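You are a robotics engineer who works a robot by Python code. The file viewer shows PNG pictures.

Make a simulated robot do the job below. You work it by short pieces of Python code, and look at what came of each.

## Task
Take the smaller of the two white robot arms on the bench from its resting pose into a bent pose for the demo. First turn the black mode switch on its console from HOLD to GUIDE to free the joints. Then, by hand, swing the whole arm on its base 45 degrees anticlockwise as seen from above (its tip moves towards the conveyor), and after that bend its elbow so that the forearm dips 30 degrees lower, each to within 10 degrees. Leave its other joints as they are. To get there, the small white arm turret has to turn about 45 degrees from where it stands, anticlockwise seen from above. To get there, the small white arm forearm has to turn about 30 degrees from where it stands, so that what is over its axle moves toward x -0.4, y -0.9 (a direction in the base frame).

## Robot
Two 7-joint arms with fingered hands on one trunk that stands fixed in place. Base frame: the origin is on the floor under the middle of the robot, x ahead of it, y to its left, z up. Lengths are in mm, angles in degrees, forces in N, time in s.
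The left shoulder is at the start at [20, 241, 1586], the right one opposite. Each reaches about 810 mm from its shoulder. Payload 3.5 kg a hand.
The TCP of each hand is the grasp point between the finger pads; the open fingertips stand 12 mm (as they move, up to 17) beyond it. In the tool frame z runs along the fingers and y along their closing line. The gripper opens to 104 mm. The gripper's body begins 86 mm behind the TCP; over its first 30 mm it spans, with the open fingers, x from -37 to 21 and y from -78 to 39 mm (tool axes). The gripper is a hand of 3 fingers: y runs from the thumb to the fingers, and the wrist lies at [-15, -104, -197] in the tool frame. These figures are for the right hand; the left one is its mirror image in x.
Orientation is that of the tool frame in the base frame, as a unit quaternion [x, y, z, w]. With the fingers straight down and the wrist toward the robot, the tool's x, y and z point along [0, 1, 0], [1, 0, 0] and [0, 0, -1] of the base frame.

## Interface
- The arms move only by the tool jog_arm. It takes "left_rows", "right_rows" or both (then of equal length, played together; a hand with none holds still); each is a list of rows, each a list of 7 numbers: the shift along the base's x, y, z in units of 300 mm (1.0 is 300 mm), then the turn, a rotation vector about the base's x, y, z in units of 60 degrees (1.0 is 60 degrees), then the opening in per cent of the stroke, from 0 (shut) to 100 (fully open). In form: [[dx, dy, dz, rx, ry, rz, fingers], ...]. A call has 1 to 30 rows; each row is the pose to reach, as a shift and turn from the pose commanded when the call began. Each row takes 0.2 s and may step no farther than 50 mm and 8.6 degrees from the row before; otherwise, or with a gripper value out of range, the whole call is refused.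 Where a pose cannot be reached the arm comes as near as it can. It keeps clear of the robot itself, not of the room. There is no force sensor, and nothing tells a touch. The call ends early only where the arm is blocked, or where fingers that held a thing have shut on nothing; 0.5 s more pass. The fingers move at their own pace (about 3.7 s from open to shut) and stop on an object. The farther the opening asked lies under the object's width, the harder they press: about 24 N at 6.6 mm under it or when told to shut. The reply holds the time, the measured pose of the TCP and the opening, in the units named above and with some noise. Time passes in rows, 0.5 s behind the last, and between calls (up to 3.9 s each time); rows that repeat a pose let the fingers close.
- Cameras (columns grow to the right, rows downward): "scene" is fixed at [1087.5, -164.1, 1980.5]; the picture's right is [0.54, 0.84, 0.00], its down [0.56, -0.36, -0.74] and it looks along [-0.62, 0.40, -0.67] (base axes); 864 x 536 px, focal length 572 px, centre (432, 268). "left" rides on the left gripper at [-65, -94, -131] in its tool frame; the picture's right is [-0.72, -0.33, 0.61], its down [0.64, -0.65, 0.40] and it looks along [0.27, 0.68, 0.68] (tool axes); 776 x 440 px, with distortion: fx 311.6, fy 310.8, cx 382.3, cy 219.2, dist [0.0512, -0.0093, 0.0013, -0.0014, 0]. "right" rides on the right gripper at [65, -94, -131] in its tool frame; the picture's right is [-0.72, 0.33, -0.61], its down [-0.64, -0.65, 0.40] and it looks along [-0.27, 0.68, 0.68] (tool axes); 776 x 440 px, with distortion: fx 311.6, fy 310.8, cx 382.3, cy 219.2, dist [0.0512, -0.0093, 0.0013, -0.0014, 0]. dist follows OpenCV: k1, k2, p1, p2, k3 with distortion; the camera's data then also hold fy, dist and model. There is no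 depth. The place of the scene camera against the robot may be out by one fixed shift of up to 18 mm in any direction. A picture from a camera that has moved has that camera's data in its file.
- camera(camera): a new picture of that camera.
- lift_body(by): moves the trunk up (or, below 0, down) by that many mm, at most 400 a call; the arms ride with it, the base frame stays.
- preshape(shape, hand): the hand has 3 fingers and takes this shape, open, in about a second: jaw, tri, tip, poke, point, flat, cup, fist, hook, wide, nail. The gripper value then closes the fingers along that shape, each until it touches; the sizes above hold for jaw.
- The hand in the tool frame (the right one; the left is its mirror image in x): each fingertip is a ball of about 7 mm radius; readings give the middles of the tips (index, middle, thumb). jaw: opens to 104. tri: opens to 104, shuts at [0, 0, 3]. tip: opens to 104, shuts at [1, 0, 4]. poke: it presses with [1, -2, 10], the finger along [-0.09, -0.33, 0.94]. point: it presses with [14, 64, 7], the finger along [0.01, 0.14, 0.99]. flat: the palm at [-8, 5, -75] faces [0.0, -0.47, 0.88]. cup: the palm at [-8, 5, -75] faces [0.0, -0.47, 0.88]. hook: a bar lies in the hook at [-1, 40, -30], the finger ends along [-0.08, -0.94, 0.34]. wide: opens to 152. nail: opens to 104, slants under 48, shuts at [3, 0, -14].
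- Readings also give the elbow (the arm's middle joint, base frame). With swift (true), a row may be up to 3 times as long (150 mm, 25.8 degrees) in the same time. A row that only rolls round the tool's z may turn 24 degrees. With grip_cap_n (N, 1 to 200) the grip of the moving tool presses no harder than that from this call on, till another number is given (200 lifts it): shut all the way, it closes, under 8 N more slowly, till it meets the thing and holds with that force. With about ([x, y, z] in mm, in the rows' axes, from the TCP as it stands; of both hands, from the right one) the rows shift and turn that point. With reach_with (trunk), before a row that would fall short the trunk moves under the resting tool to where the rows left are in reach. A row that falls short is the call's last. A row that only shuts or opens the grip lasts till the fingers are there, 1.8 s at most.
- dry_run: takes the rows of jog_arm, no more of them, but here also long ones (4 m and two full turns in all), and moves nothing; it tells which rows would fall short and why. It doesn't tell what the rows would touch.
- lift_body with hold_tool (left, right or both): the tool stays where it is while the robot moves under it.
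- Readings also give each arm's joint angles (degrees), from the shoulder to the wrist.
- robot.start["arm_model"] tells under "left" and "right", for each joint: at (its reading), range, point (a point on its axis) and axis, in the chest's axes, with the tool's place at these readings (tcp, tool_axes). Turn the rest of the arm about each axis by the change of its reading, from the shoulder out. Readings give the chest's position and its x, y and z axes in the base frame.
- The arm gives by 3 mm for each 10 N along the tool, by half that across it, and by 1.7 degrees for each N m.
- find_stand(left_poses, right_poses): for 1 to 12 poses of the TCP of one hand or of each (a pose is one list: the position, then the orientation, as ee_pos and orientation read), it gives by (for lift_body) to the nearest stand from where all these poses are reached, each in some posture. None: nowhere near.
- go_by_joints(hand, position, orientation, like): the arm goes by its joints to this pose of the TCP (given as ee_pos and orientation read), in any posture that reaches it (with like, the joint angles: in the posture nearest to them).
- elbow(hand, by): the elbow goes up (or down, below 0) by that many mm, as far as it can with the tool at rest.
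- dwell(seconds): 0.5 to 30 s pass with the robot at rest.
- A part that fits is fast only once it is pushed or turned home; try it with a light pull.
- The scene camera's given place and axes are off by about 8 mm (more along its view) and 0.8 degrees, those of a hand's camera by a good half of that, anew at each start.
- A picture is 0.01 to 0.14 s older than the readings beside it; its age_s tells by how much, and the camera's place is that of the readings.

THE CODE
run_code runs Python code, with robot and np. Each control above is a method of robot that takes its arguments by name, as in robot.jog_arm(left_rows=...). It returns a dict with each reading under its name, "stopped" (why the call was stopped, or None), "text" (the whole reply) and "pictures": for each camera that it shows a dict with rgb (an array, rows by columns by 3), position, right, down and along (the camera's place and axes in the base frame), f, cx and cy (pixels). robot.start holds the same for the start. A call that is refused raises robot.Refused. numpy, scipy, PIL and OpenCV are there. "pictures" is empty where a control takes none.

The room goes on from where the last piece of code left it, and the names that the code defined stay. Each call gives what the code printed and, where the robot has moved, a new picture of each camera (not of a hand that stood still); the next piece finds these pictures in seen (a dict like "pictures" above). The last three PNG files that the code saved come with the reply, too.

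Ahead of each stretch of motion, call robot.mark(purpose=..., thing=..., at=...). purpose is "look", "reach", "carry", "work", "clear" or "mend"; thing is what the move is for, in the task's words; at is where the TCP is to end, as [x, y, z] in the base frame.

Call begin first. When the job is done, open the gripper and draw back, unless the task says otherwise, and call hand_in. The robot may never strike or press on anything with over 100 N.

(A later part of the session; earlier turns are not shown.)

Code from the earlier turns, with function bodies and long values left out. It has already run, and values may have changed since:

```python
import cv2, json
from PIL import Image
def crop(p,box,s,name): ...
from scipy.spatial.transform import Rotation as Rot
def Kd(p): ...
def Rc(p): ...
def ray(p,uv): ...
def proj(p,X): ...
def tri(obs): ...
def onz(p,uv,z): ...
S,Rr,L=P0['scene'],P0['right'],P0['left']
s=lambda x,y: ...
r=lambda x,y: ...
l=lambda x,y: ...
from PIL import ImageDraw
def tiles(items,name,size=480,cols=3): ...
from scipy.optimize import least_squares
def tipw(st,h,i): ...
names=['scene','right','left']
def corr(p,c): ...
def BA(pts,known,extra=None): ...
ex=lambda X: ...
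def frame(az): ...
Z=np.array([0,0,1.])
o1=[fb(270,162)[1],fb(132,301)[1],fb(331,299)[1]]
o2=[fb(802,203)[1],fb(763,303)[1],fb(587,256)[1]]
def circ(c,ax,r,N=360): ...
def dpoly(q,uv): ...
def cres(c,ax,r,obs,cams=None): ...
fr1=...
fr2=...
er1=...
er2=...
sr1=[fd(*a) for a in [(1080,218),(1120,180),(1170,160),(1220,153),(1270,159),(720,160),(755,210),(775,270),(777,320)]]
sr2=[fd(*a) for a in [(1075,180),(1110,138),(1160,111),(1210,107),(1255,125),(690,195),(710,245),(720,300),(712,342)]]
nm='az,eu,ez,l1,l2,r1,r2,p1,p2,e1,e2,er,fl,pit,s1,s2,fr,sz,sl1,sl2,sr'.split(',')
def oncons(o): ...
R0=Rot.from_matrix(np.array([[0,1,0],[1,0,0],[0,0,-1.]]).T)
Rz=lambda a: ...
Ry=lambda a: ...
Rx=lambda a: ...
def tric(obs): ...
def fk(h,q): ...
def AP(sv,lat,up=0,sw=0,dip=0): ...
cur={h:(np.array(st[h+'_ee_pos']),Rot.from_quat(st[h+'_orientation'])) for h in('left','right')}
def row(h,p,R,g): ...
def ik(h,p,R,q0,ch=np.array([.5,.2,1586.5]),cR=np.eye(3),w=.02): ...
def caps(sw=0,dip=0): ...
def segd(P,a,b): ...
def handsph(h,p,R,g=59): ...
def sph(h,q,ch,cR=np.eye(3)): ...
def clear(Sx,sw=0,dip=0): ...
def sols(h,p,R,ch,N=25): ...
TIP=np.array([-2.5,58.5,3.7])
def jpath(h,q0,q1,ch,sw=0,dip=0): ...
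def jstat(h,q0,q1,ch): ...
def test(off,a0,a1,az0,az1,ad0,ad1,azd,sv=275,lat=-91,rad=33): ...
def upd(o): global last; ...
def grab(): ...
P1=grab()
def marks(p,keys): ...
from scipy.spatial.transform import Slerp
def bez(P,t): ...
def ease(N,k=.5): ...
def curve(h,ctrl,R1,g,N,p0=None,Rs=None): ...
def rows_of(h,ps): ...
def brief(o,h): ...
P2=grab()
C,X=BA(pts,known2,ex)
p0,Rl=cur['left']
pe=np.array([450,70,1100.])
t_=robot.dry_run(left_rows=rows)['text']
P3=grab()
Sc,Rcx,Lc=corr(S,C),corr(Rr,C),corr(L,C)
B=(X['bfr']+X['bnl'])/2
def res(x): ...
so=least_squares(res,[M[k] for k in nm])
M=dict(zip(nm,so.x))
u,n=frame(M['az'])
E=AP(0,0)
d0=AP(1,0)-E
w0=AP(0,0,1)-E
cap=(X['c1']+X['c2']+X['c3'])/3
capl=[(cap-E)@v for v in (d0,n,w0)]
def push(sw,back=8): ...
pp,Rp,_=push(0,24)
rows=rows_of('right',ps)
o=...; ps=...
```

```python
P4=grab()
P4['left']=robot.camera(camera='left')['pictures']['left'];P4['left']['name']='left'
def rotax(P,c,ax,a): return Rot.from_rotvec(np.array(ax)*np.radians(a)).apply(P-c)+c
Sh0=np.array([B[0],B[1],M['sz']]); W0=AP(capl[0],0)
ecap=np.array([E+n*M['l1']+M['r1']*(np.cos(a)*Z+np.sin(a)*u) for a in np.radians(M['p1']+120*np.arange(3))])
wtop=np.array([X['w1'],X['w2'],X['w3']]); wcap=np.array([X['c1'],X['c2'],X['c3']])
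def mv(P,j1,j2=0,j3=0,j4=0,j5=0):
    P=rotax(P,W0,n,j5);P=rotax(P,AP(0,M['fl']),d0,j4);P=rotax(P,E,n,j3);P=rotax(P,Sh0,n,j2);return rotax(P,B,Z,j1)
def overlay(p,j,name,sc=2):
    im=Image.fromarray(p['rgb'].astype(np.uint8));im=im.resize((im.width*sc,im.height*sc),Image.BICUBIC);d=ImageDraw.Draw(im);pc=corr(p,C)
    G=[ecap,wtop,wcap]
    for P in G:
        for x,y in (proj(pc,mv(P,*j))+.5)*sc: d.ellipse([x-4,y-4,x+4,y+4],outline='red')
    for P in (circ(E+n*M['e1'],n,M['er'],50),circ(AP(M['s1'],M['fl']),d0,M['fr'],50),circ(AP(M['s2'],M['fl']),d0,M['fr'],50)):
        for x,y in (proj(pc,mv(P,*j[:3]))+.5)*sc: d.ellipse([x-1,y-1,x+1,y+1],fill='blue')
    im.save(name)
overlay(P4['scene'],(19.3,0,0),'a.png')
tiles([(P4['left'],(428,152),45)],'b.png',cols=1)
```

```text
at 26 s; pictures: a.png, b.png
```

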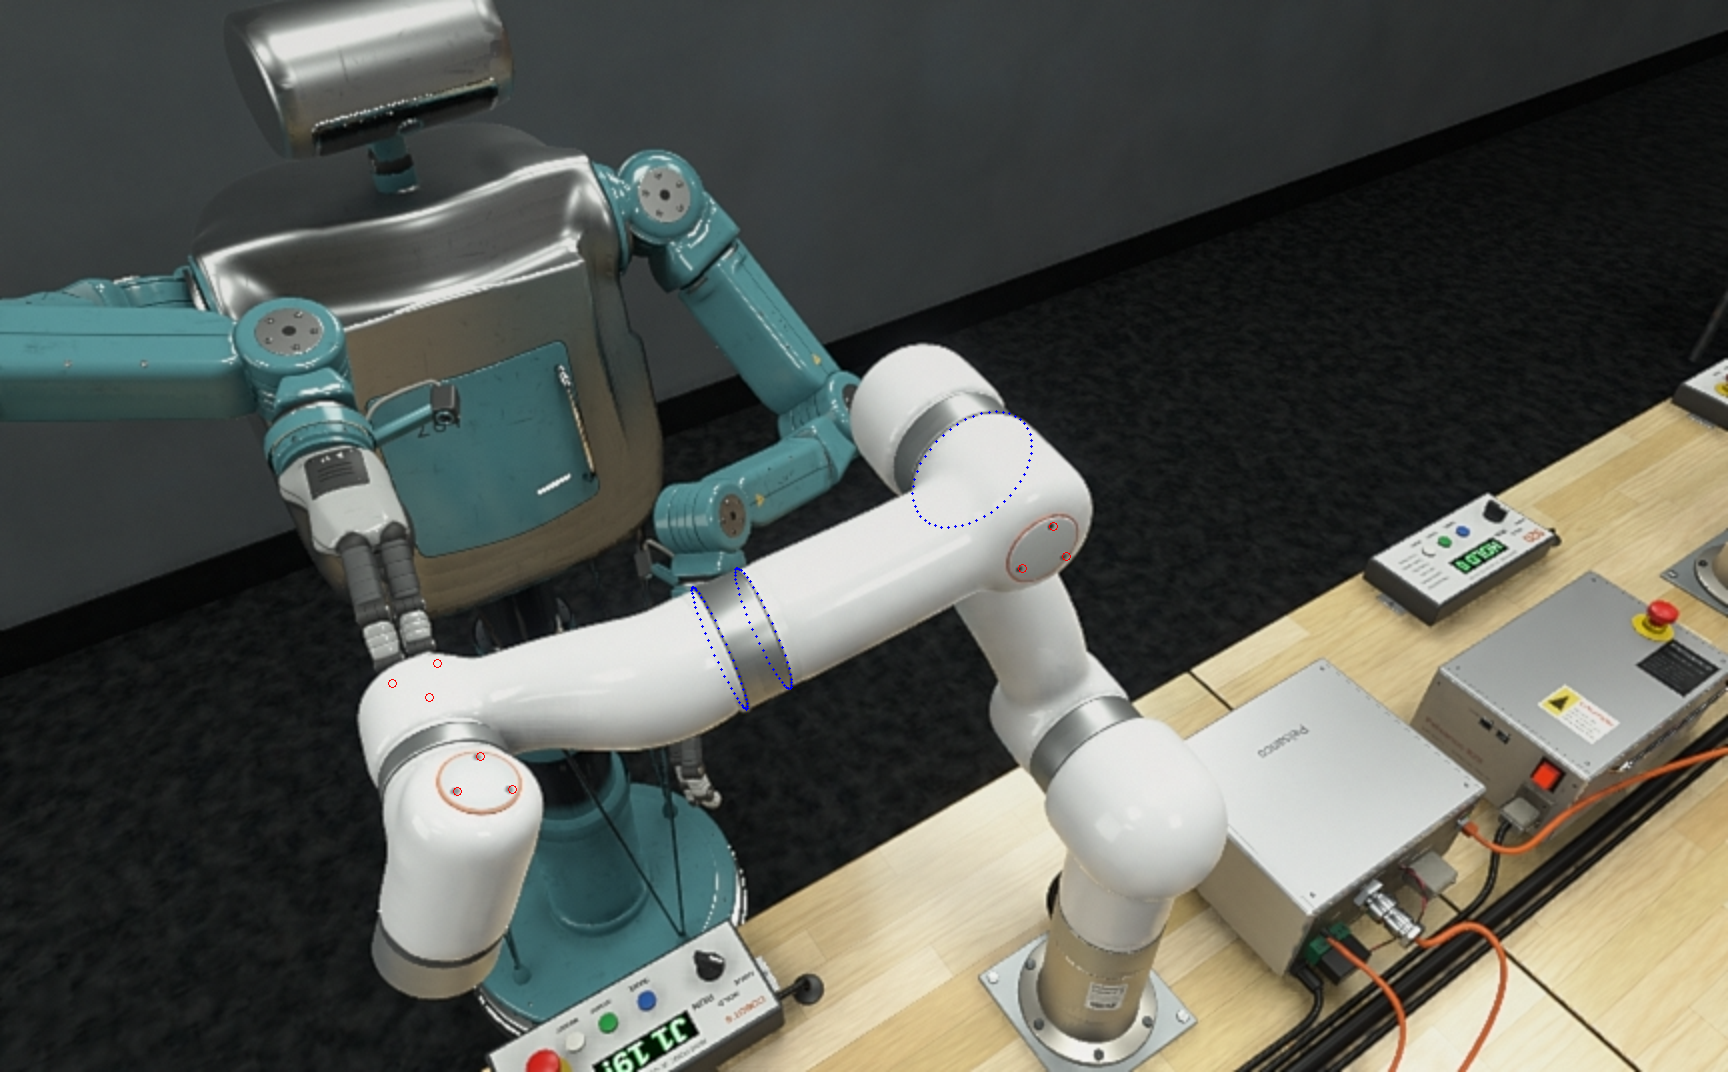

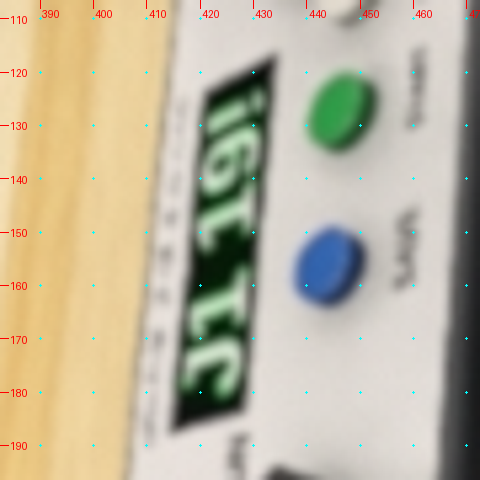

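```python
cur['right']=push(20)[:2]
ps=[push(a) for a in (21,22.6,24.6,26.8,29,31.2,33.4,35.6,37.8,39.8,41.7,43.3,44.5,45.3,45.7)]
rows=rows_of('right',ps)
t_=robot.dry_run(right_rows=rows)['text'];print(t_)
if t_.startswith('every'):
    robot.mark(purpose='work',thing='small white arm turret',at=ps[-1][0].tolist())
    o=robot.jog_arm(right_rows=rows);upd(o);brief(o,'right');print(ps[-1][0])
def shot(nm_):
    p=robot.camera(camera=nm_)['pictures'][nm_];p['name']=nm_;return p
def rect(p,sc=5):
    ys,xs=np.meshgrid(np.arange(30,-225,-1/sc),np.arange(635,520,-1/sc)); zs=953.7+(xs-528)*.036
    q=proj(corr(p,C),np.c_[xs.ravel(),ys.ravel(),zs.ravel()]).reshape(*xs.shape,2).astype(np.float32)
    return cv2.remap(p['rgb'].astype(np.uint8),q[...,0],q[...,1],cv2.INTER_CUBIC)
P5={k:shot(k) for k in names}
overlay(P5['scene'],(45,0,0),'a.png')
Image.fromarray(np.vstack([rect(P5['left'],4),rect(P2['left'],4),rect(P1['right'],4)])).save('b.png')
```

```text
max step 19.3 1.4 15
every row is in reach
right fingertips at the last pose, as now bent (base frame): [[791.0, -192.0, 1473.0], [794.0, -209.0, 1474.0], [709.0, -204.0, 1391.0]]
None [('right_ee_pos', [749.2, -201.9, 1436.0]), ('right_orientation', [0.628, 0.674, 0.286, 0.264]), ('right_opening', 101.5), ('right_shape', 'jaw'), ('right_fingertips', [[6.4, 59.5, 2.0], [-11.8, 58.7, 4.2], [0.1, -59.5, 1.6]]), ('right_joint angles', [110.3, 29.0, -114.1, 67.3, -154.9, 29.3, -90.2]), ('right_elbow', [288.7, -365.1, 1516.1]), ("right joints allow a turn about the tool's z of", [80.0, -60.0]), ('chest position', [5.0, -1.1, 1436.2])]
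[ 749.47619923 -201.14353093 1435.40799425]
at 33 s; pictures: scene, right, a.png, b.png
```

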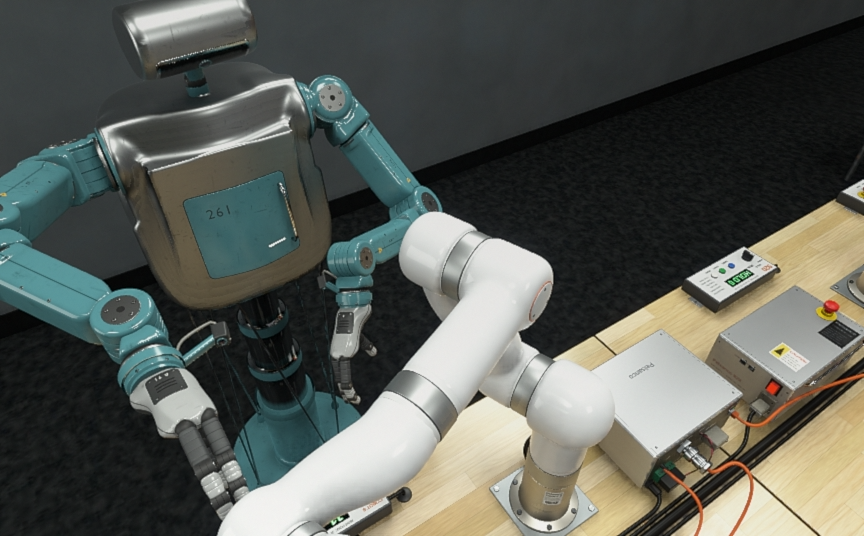

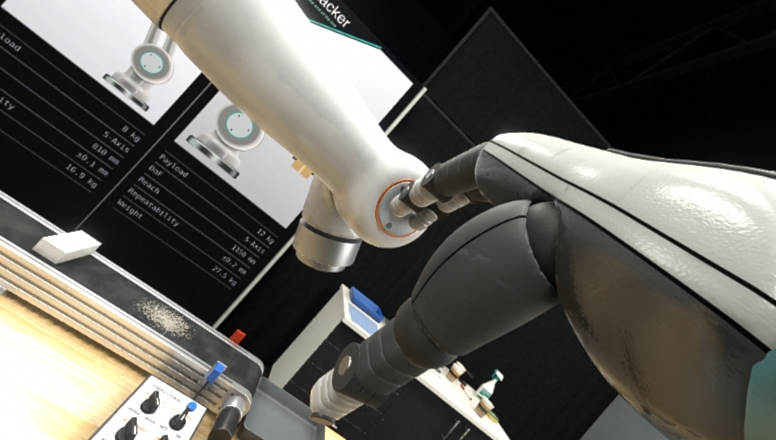

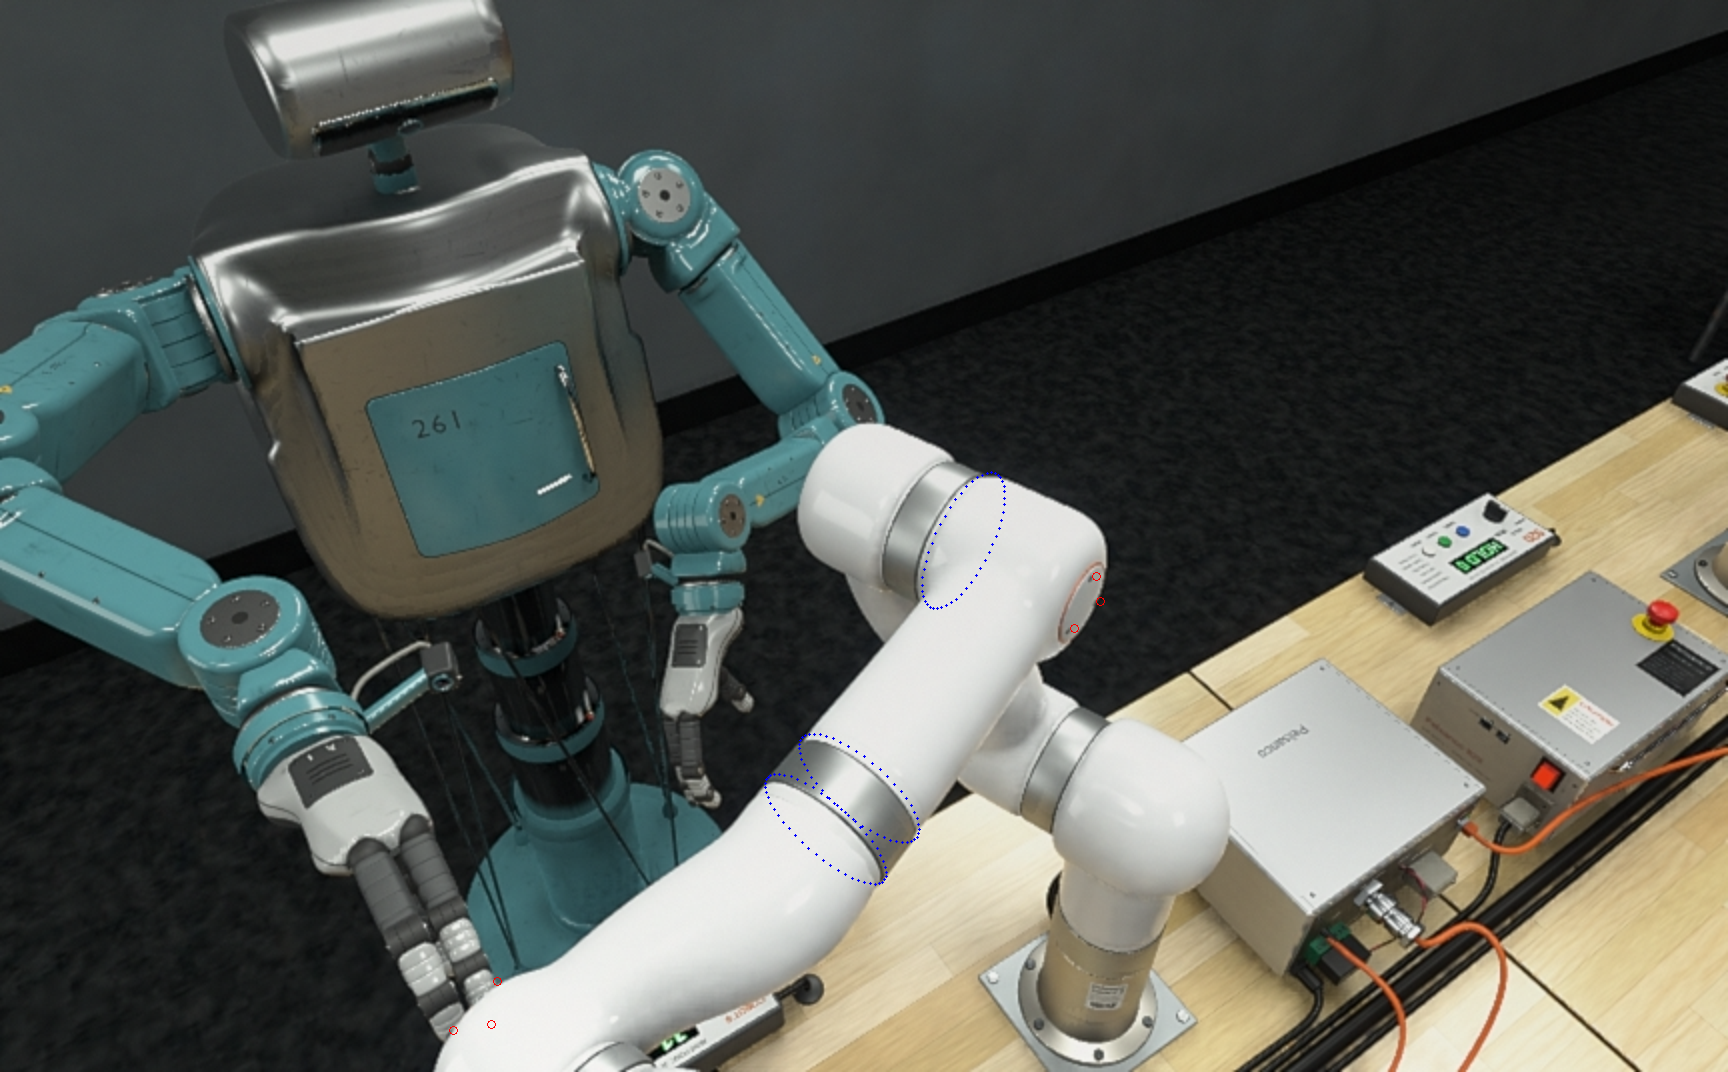

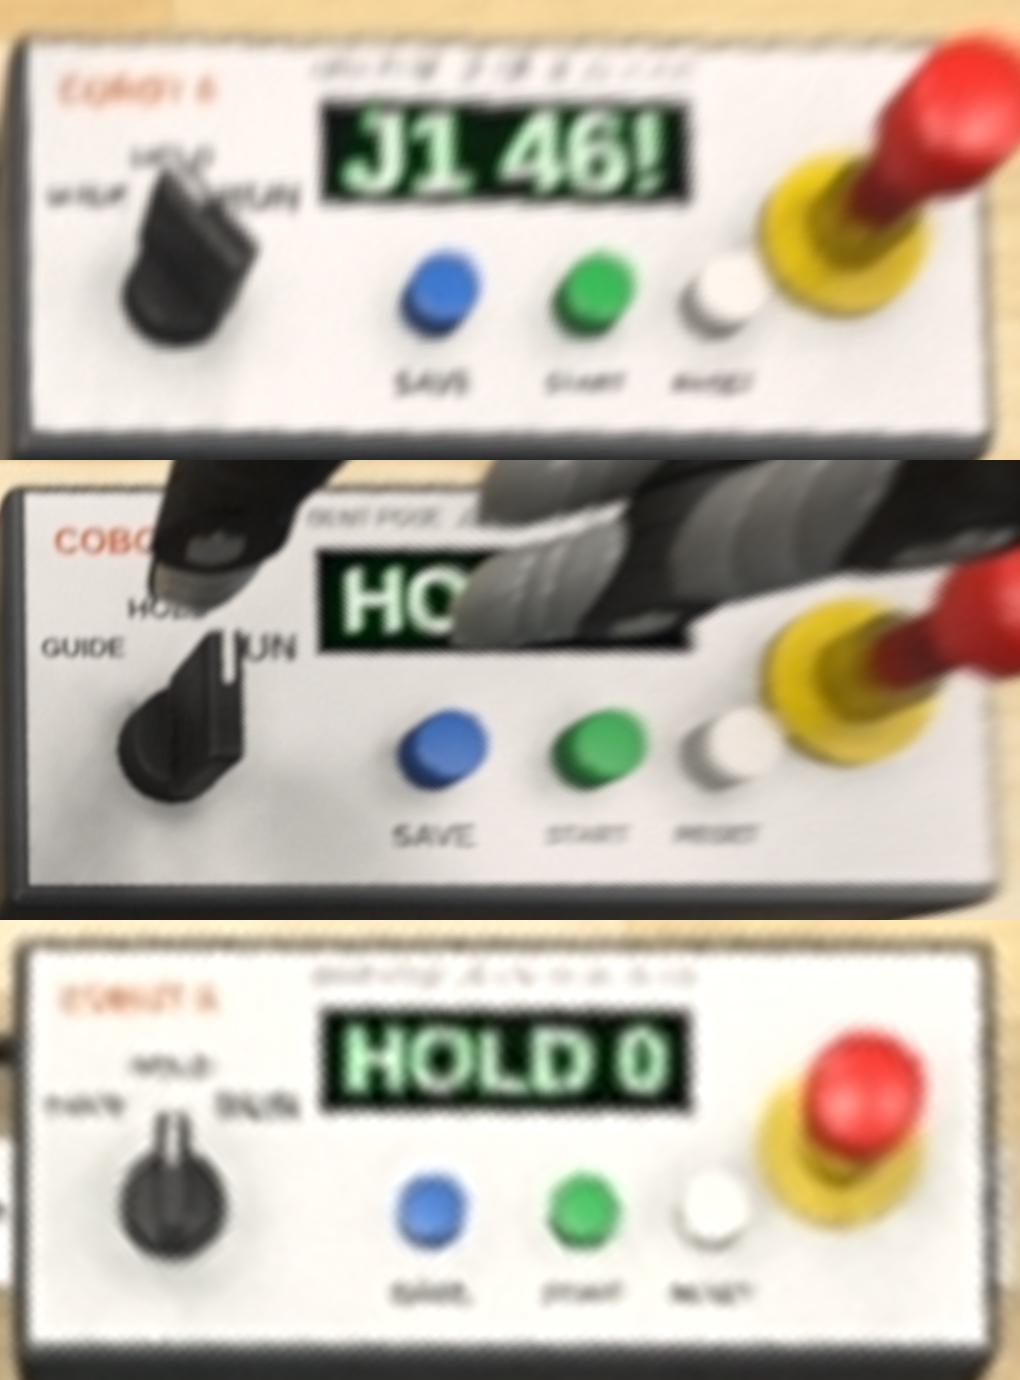

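```python
SW=45.5
n1=frame(M['az']+SW)[1]
def press(dip,lat=-97,rad=40.6,off=8):
    t=np.clip(dip/30,0,1)
    R=Rot.from_rotvec(n1*np.radians(6.8+off+dip))*Rz(3)*Ry(-(51-9*t))*R0
    a=np.radians(off)
    return AP(capl[0]+rad*np.sin(a),lat,rad*np.cos(a),SW,dip)-R.apply(TIP),R,100
cur['right']=push(45.7)[:2]
Rs,Re=cur['right'][1],press(0)[1]; sl=Slerp([0,1],Rot.concatenate([Rs,Re]))
way=[(-154,1),(-159,18),(-156,39),(-142,54),(-122,59),(-104,56),(-97,49)]
psA=[]
for i,(la,ra) in enumerate(way):
    p,R,_=press(0,la,ra); tip=p+R.apply(TIP); Ri=sl((i+.5)/(len(way)-.5)); psA.append((tip-Ri.apply(TIP),Ri,100)); print(tip.round(),(tip+Ri.apply([0,-118,0])).round())
rowsA=rows_of('right',psA)
print(robot.dry_run(right_rows=rowsA+[row('right',*press(a)) for a in np.linspace(0,34,18)])['text'])
overlay(P5['right'],(SW,0,0),'a.png')
```

```text
[ 784. -204. 1478.] [ 702. -208. 1393.]
[ 781. -210. 1494.] [ 699. -210. 1409.]
[ 786. -214. 1515.] [ 704. -210. 1430.]
[ 800. -212. 1529.] [ 718. -206. 1444.]
[ 819. -207. 1534.] [ 737. -196. 1450.]
[ 836. -200. 1531.] [ 754. -186. 1447.]
[ 842. -196. 1524.] [ 760. -178. 1441.]
max step 21.2 2.2 7
every row is in reach
right fingertips at the last pose, as now bent (base frame): [[817.0, -126.0, 1316.0], [819.0, -138.0, 1304.0], [712.0, -89.0, 1281.0]]
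at 35 s; pictures: scene, a.png
```

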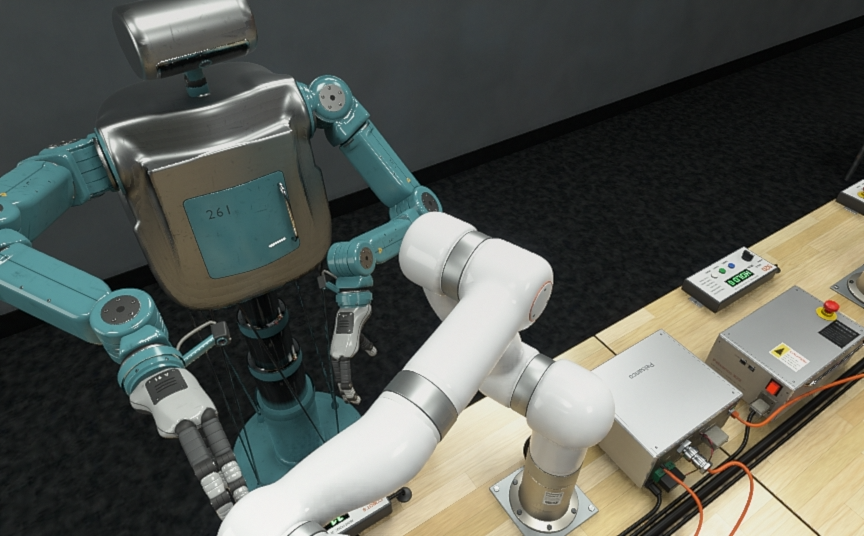

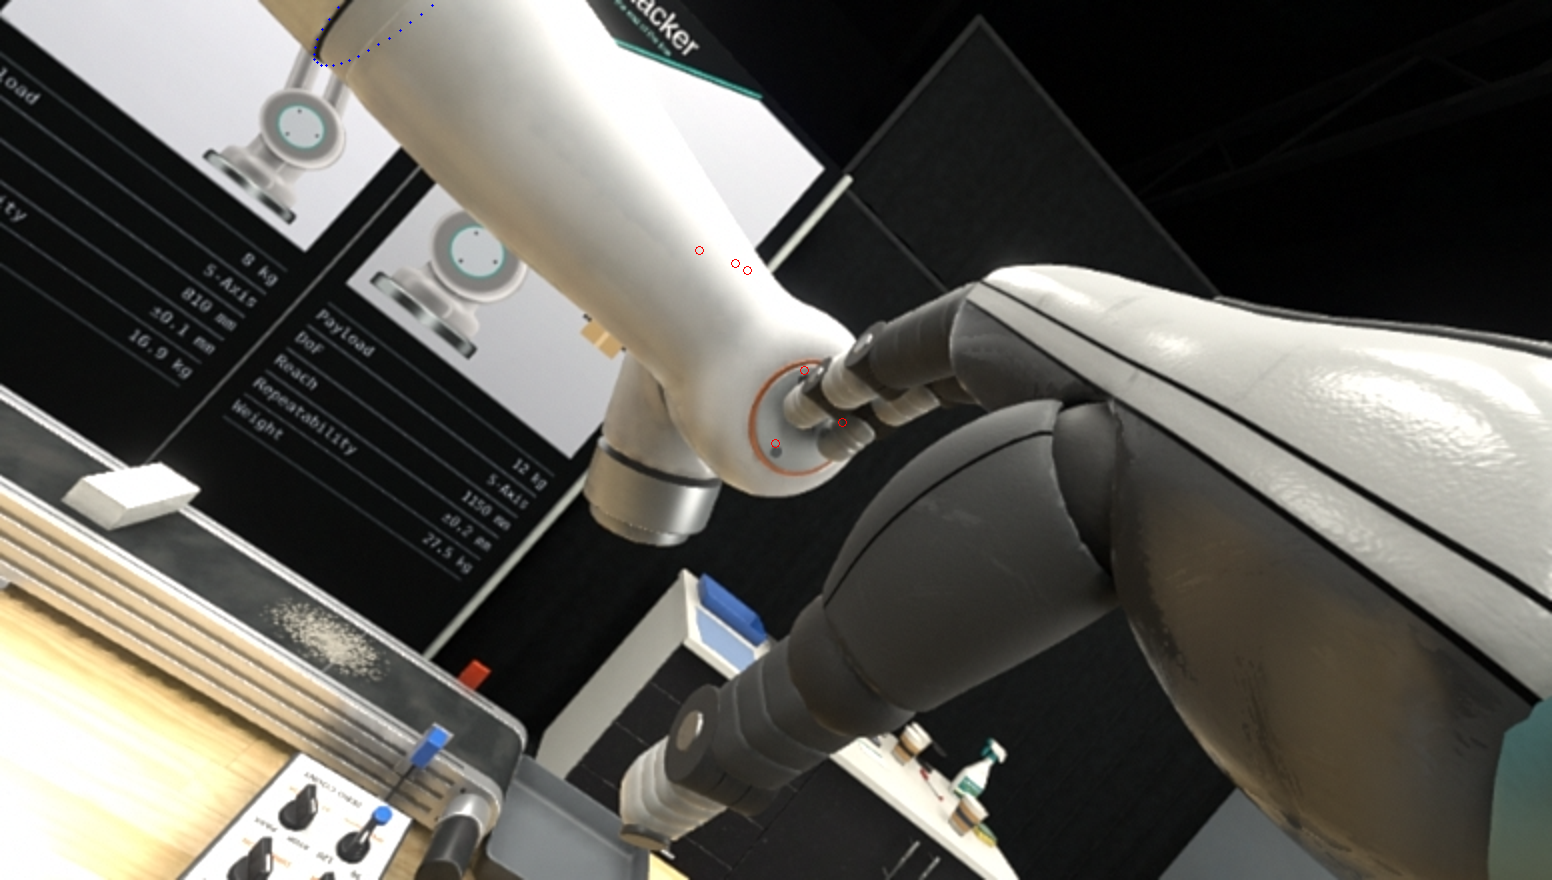

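```python
LAT=-101
way=[(-154,1),(-159,18),(-156,39),(-142,54),(-124,58),(-108,55),(LAT,48)]
psA=[]
for i,(la,ra) in enumerate(way):
    p,R,_=press(0,la,ra); tip=p+R.apply(TIP); Ri=sl((i+.5)/(len(way)-.5)); psA.append((tip-Ri.apply(TIP),Ri,100))
robot.mark(purpose='reach',thing='small white arm forearm',at=psA[-1][0].tolist())
o=robot.jog_arm(right_rows=rows_of('right',psA));upd(o);brief(o,'right');print(psA[-1][0])
if not o['stopped'] and np.linalg.norm(cur['right'][0]-psA[-1][0])<6:
    ps=[press(a,LAT) for a in (-.3,.7,2,3.6,5.4,7.3,9,10.5,11.5,12)]
    robot.mark(purpose='work',thing='small white arm forearm',at=ps[-1][0].tolist())
    o=robot.jog_arm(right_rows=rows_of('right',ps));upd(o);brief(o,'right');print(ps[-1][0])
P6={k:shot(k) for k in names}
overlay(P6['scene'],(SW,0,11),'a.png');overlay(P6['right'],(SW,0,11),'c.png')
Image.fromarray(rect(P6['left'],3)).save('b.png')
```

```text
max step 21.1 2.2 7
None [('right_ee_pos', [794.9, -186.7, 1484.0]), ('right_orientation', [0.666, 0.625, 0.361, 0.187]), ('right_opening', 102.7), ('right_shape', 'jaw'), ('right_fingertips', [[6.0, 57.3, 3.2], [-11.8, 58.7, 4.2], [-0.1, -60.0, 2.1]]), ('right_joint angles', [109.4, 15.8, -115.2, 39.7, -127.0, 17.9, -101.4]), ('right_elbow', [308.8, -298.9, 1521.2]), ("right joints allow a turn about the tool's z of", [30.0, 0.0]), ('chest position', [6.3, 0.7, 1435.6])]
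[ 794.65424856 -186.34967219 1485.19586952]
max step 11.0 2.1 10
None [('right_ee_pos', [786.2, -171.9, 1412.7]), ('right_orientation', [0.696, 0.605, 0.377, 0.082]), ('right_opening', 102.8), ('right_shape', 'jaw'), ('right_fingertips', [[5.7, 57.8, 2.8], [-11.8, 58.7, 4.2], [-0.1, -60.0, 2.1]]), ('right_joint angles', [103.7, 18.5, -111.6, 44.8, -128.1, 18.7, -92.8]), ('right_elbow', [315.1, -310.8, 1492.1]), ("right joints allow a turn about the tool's z of", [40.0, -10.0]), ('chest position', [6.4, 0.3, 1435.6])]
[ 786.24148756 -170.81246839 1410.26255767]
at 41 s; pictures: scene, right, a.png, c.png, b.png
```

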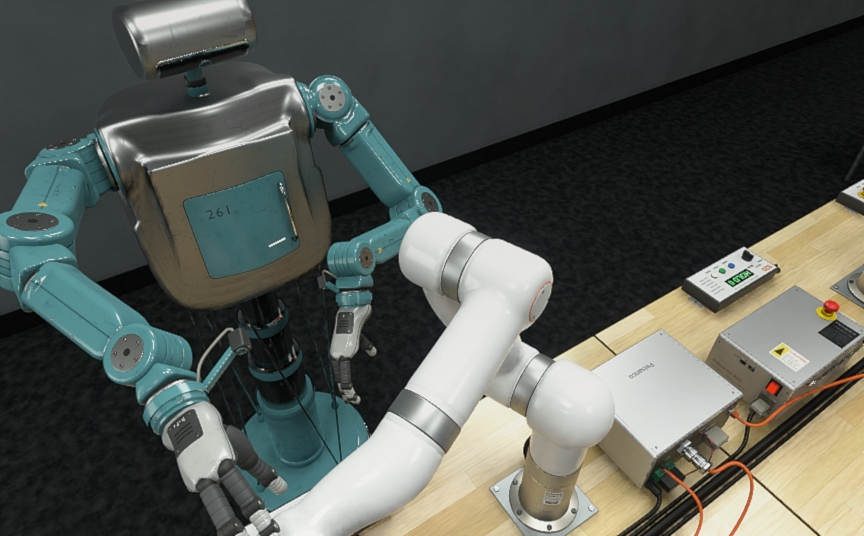

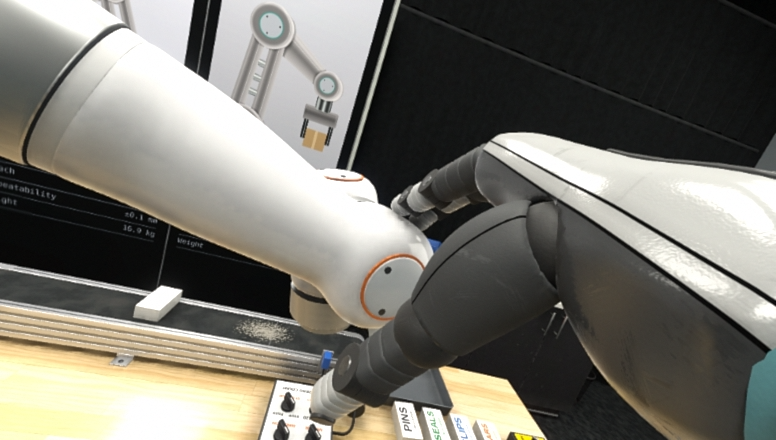

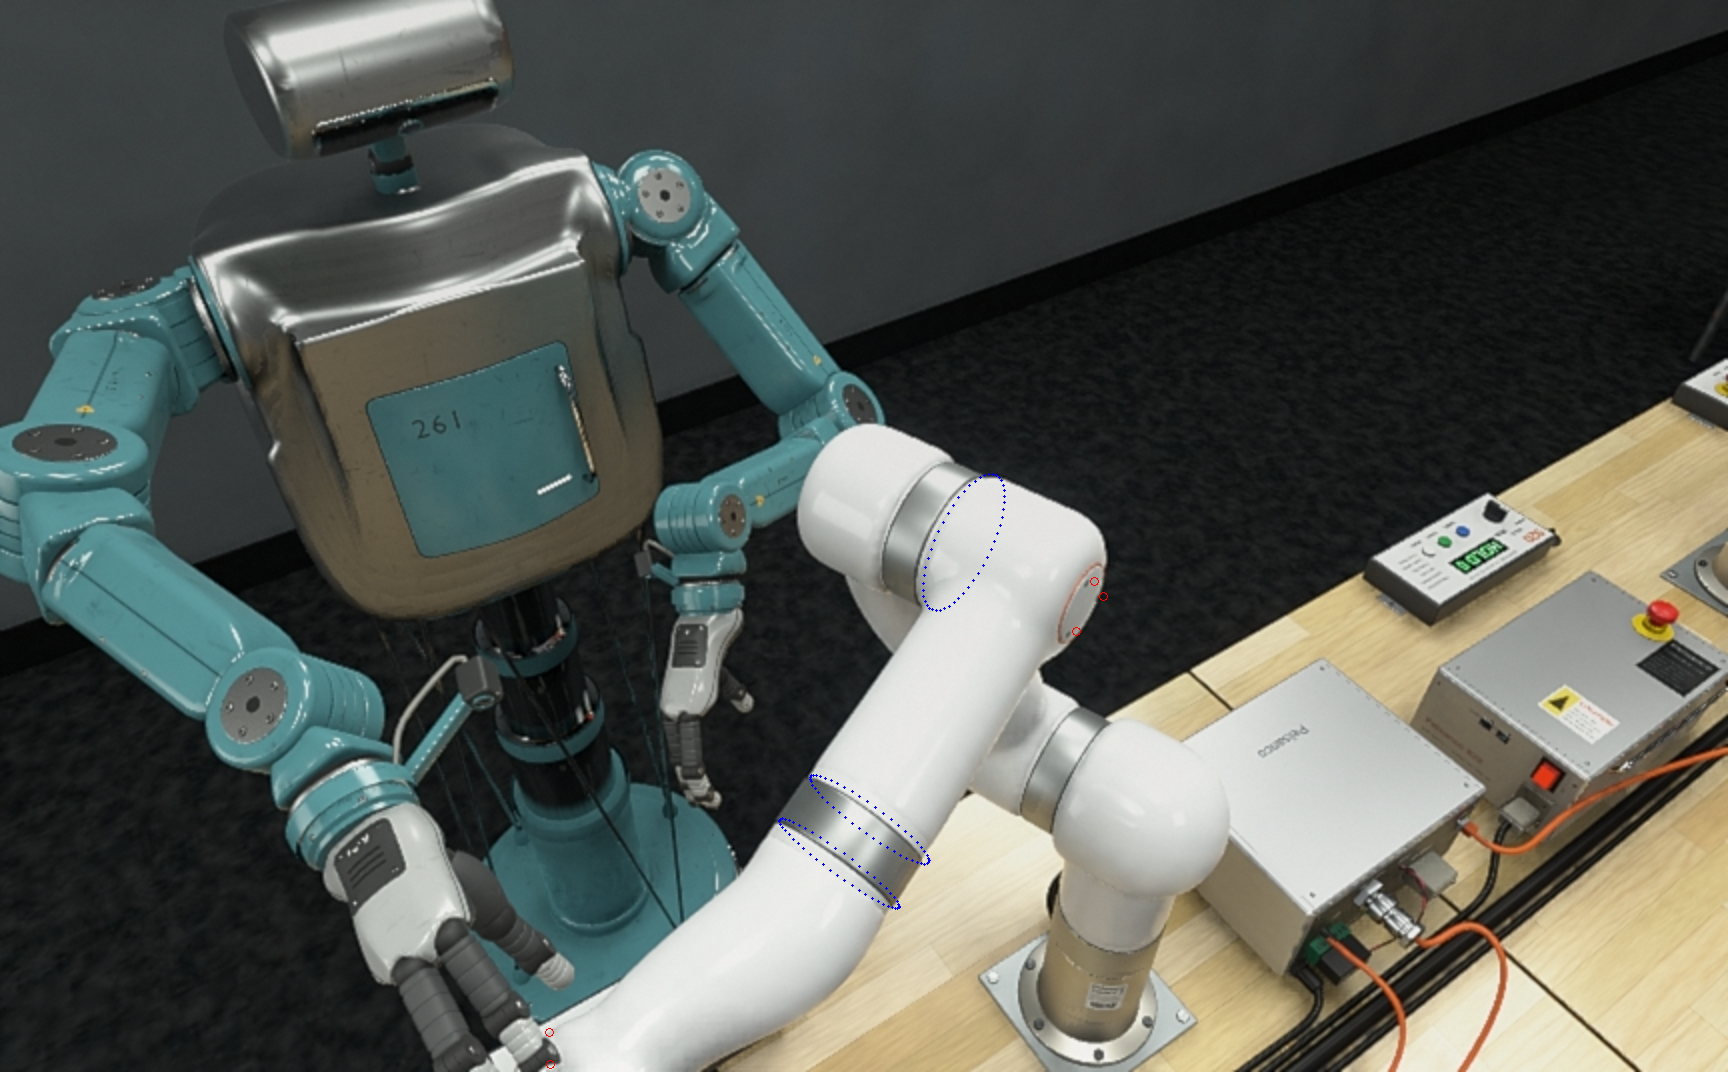

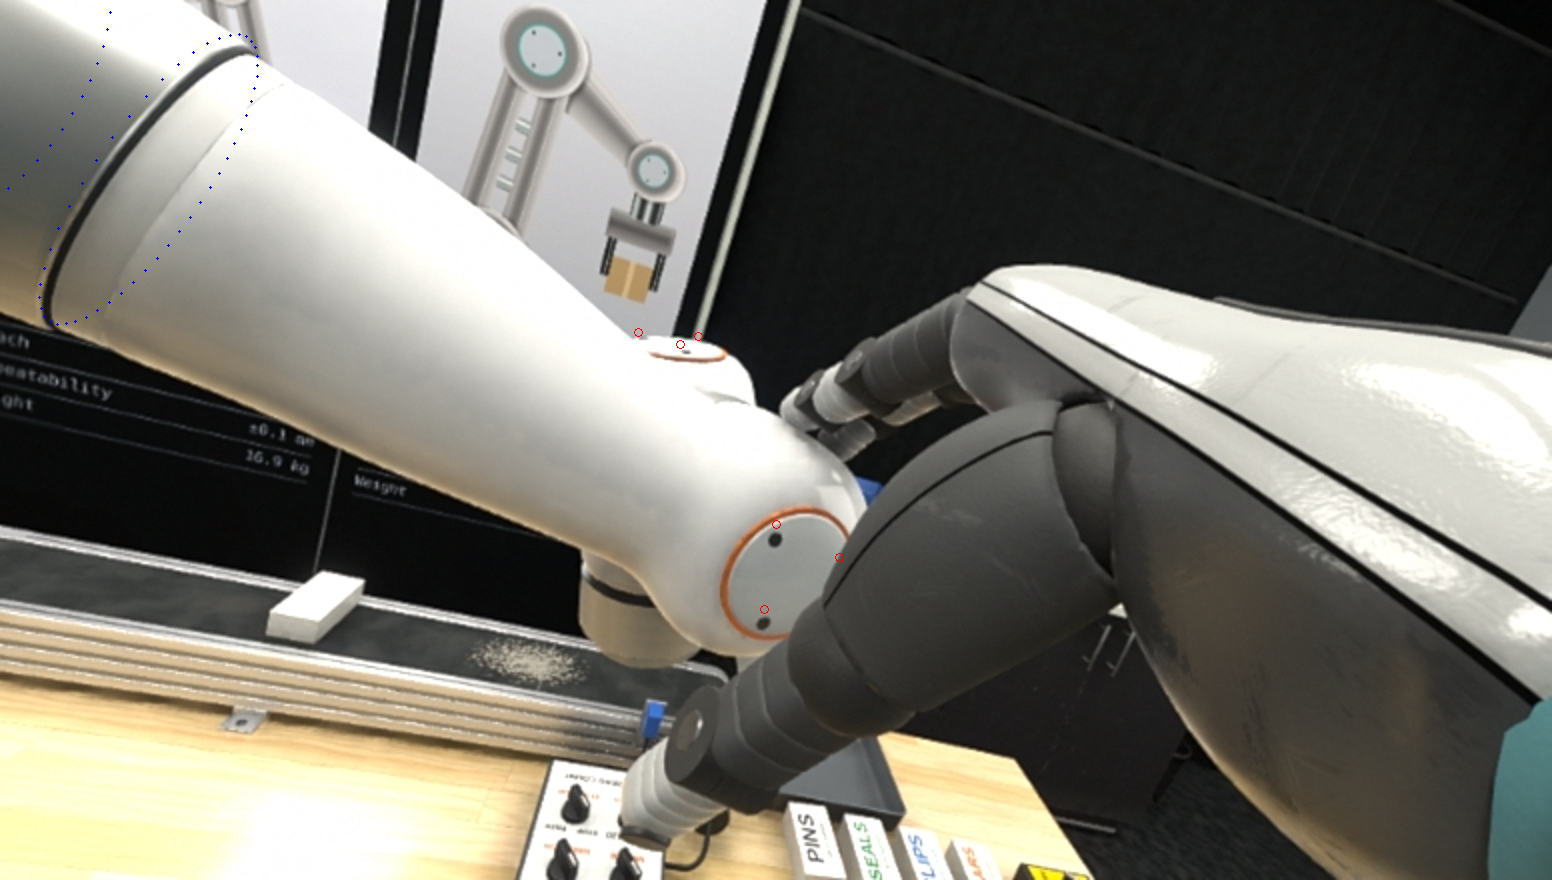

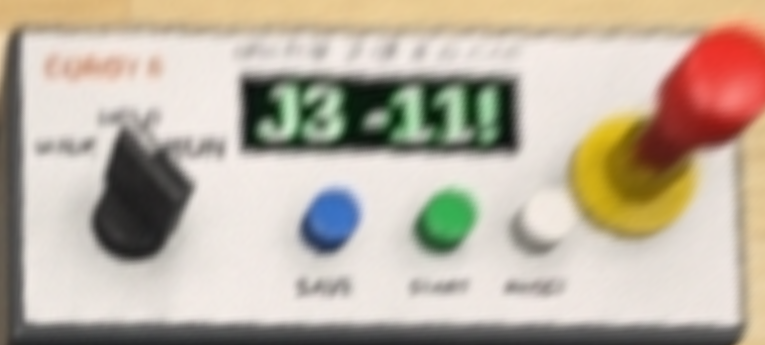

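```python
cur['right']=press(12,LAT)[:2]
ps=[press(a,LAT) for a in (13,14.6,16.6,18.8,21,23.2,25.3,27.2,28.8,30,30.6)]
rows=rows_of('right',ps)
t_=robot.dry_run(right_rows=rows)['text'];print(t_)
if t_.startswith('every'):
    robot.mark(purpose='work',thing='small white arm forearm',at=ps[-1][0].tolist())
    o=robot.jog_arm(right_rows=rows);upd(o);brief(o,'right');print(ps[-1][0])
P7={k:shot(k) for k in names}
overlay(P7['scene'],(SW,0,30),'a.png');overlay(P7['right'],(SW,0,30),'c.png')
Image.fromarray(rect(P7['left'],3)).save('b.png')
```

```text
max step 12.7 2.5 11
every row is in reach
right fingertips at the last pose, as now bent (base frame): [[819.0, -139.0, 1336.0], [819.0, -151.0, 1324.0], [714.0, -103.0, 1296.0]]
None [('right_ee_pos', [766.6, -126.6, 1317.3]), ('right_orientation', [0.717, 0.564, 0.398, -0.094]), ('right_opening', 101.3), ('right_shape', 'jaw'), ('right_fingertips', [[5.7, 57.8, 2.8], [-11.8, 58.7, 4.2], [-0.1, -60.0, 2.1]]), ('right_joint angles', [95.5, 18.0, -111.2, 45.5, -115.4, 12.8, -88.9]), ('right_elbow', [320.2, -308.3, 1448.4]), ("right joints allow a turn about the tool's z of", [40.0, -30.0]), ('chest position', [6.4, 0.2, 1435.7])]
[ 765.79143595 -125.42080581 1315.19298627]
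at 47 s; pictures: scene, right, a.png, c.png, b.png
```

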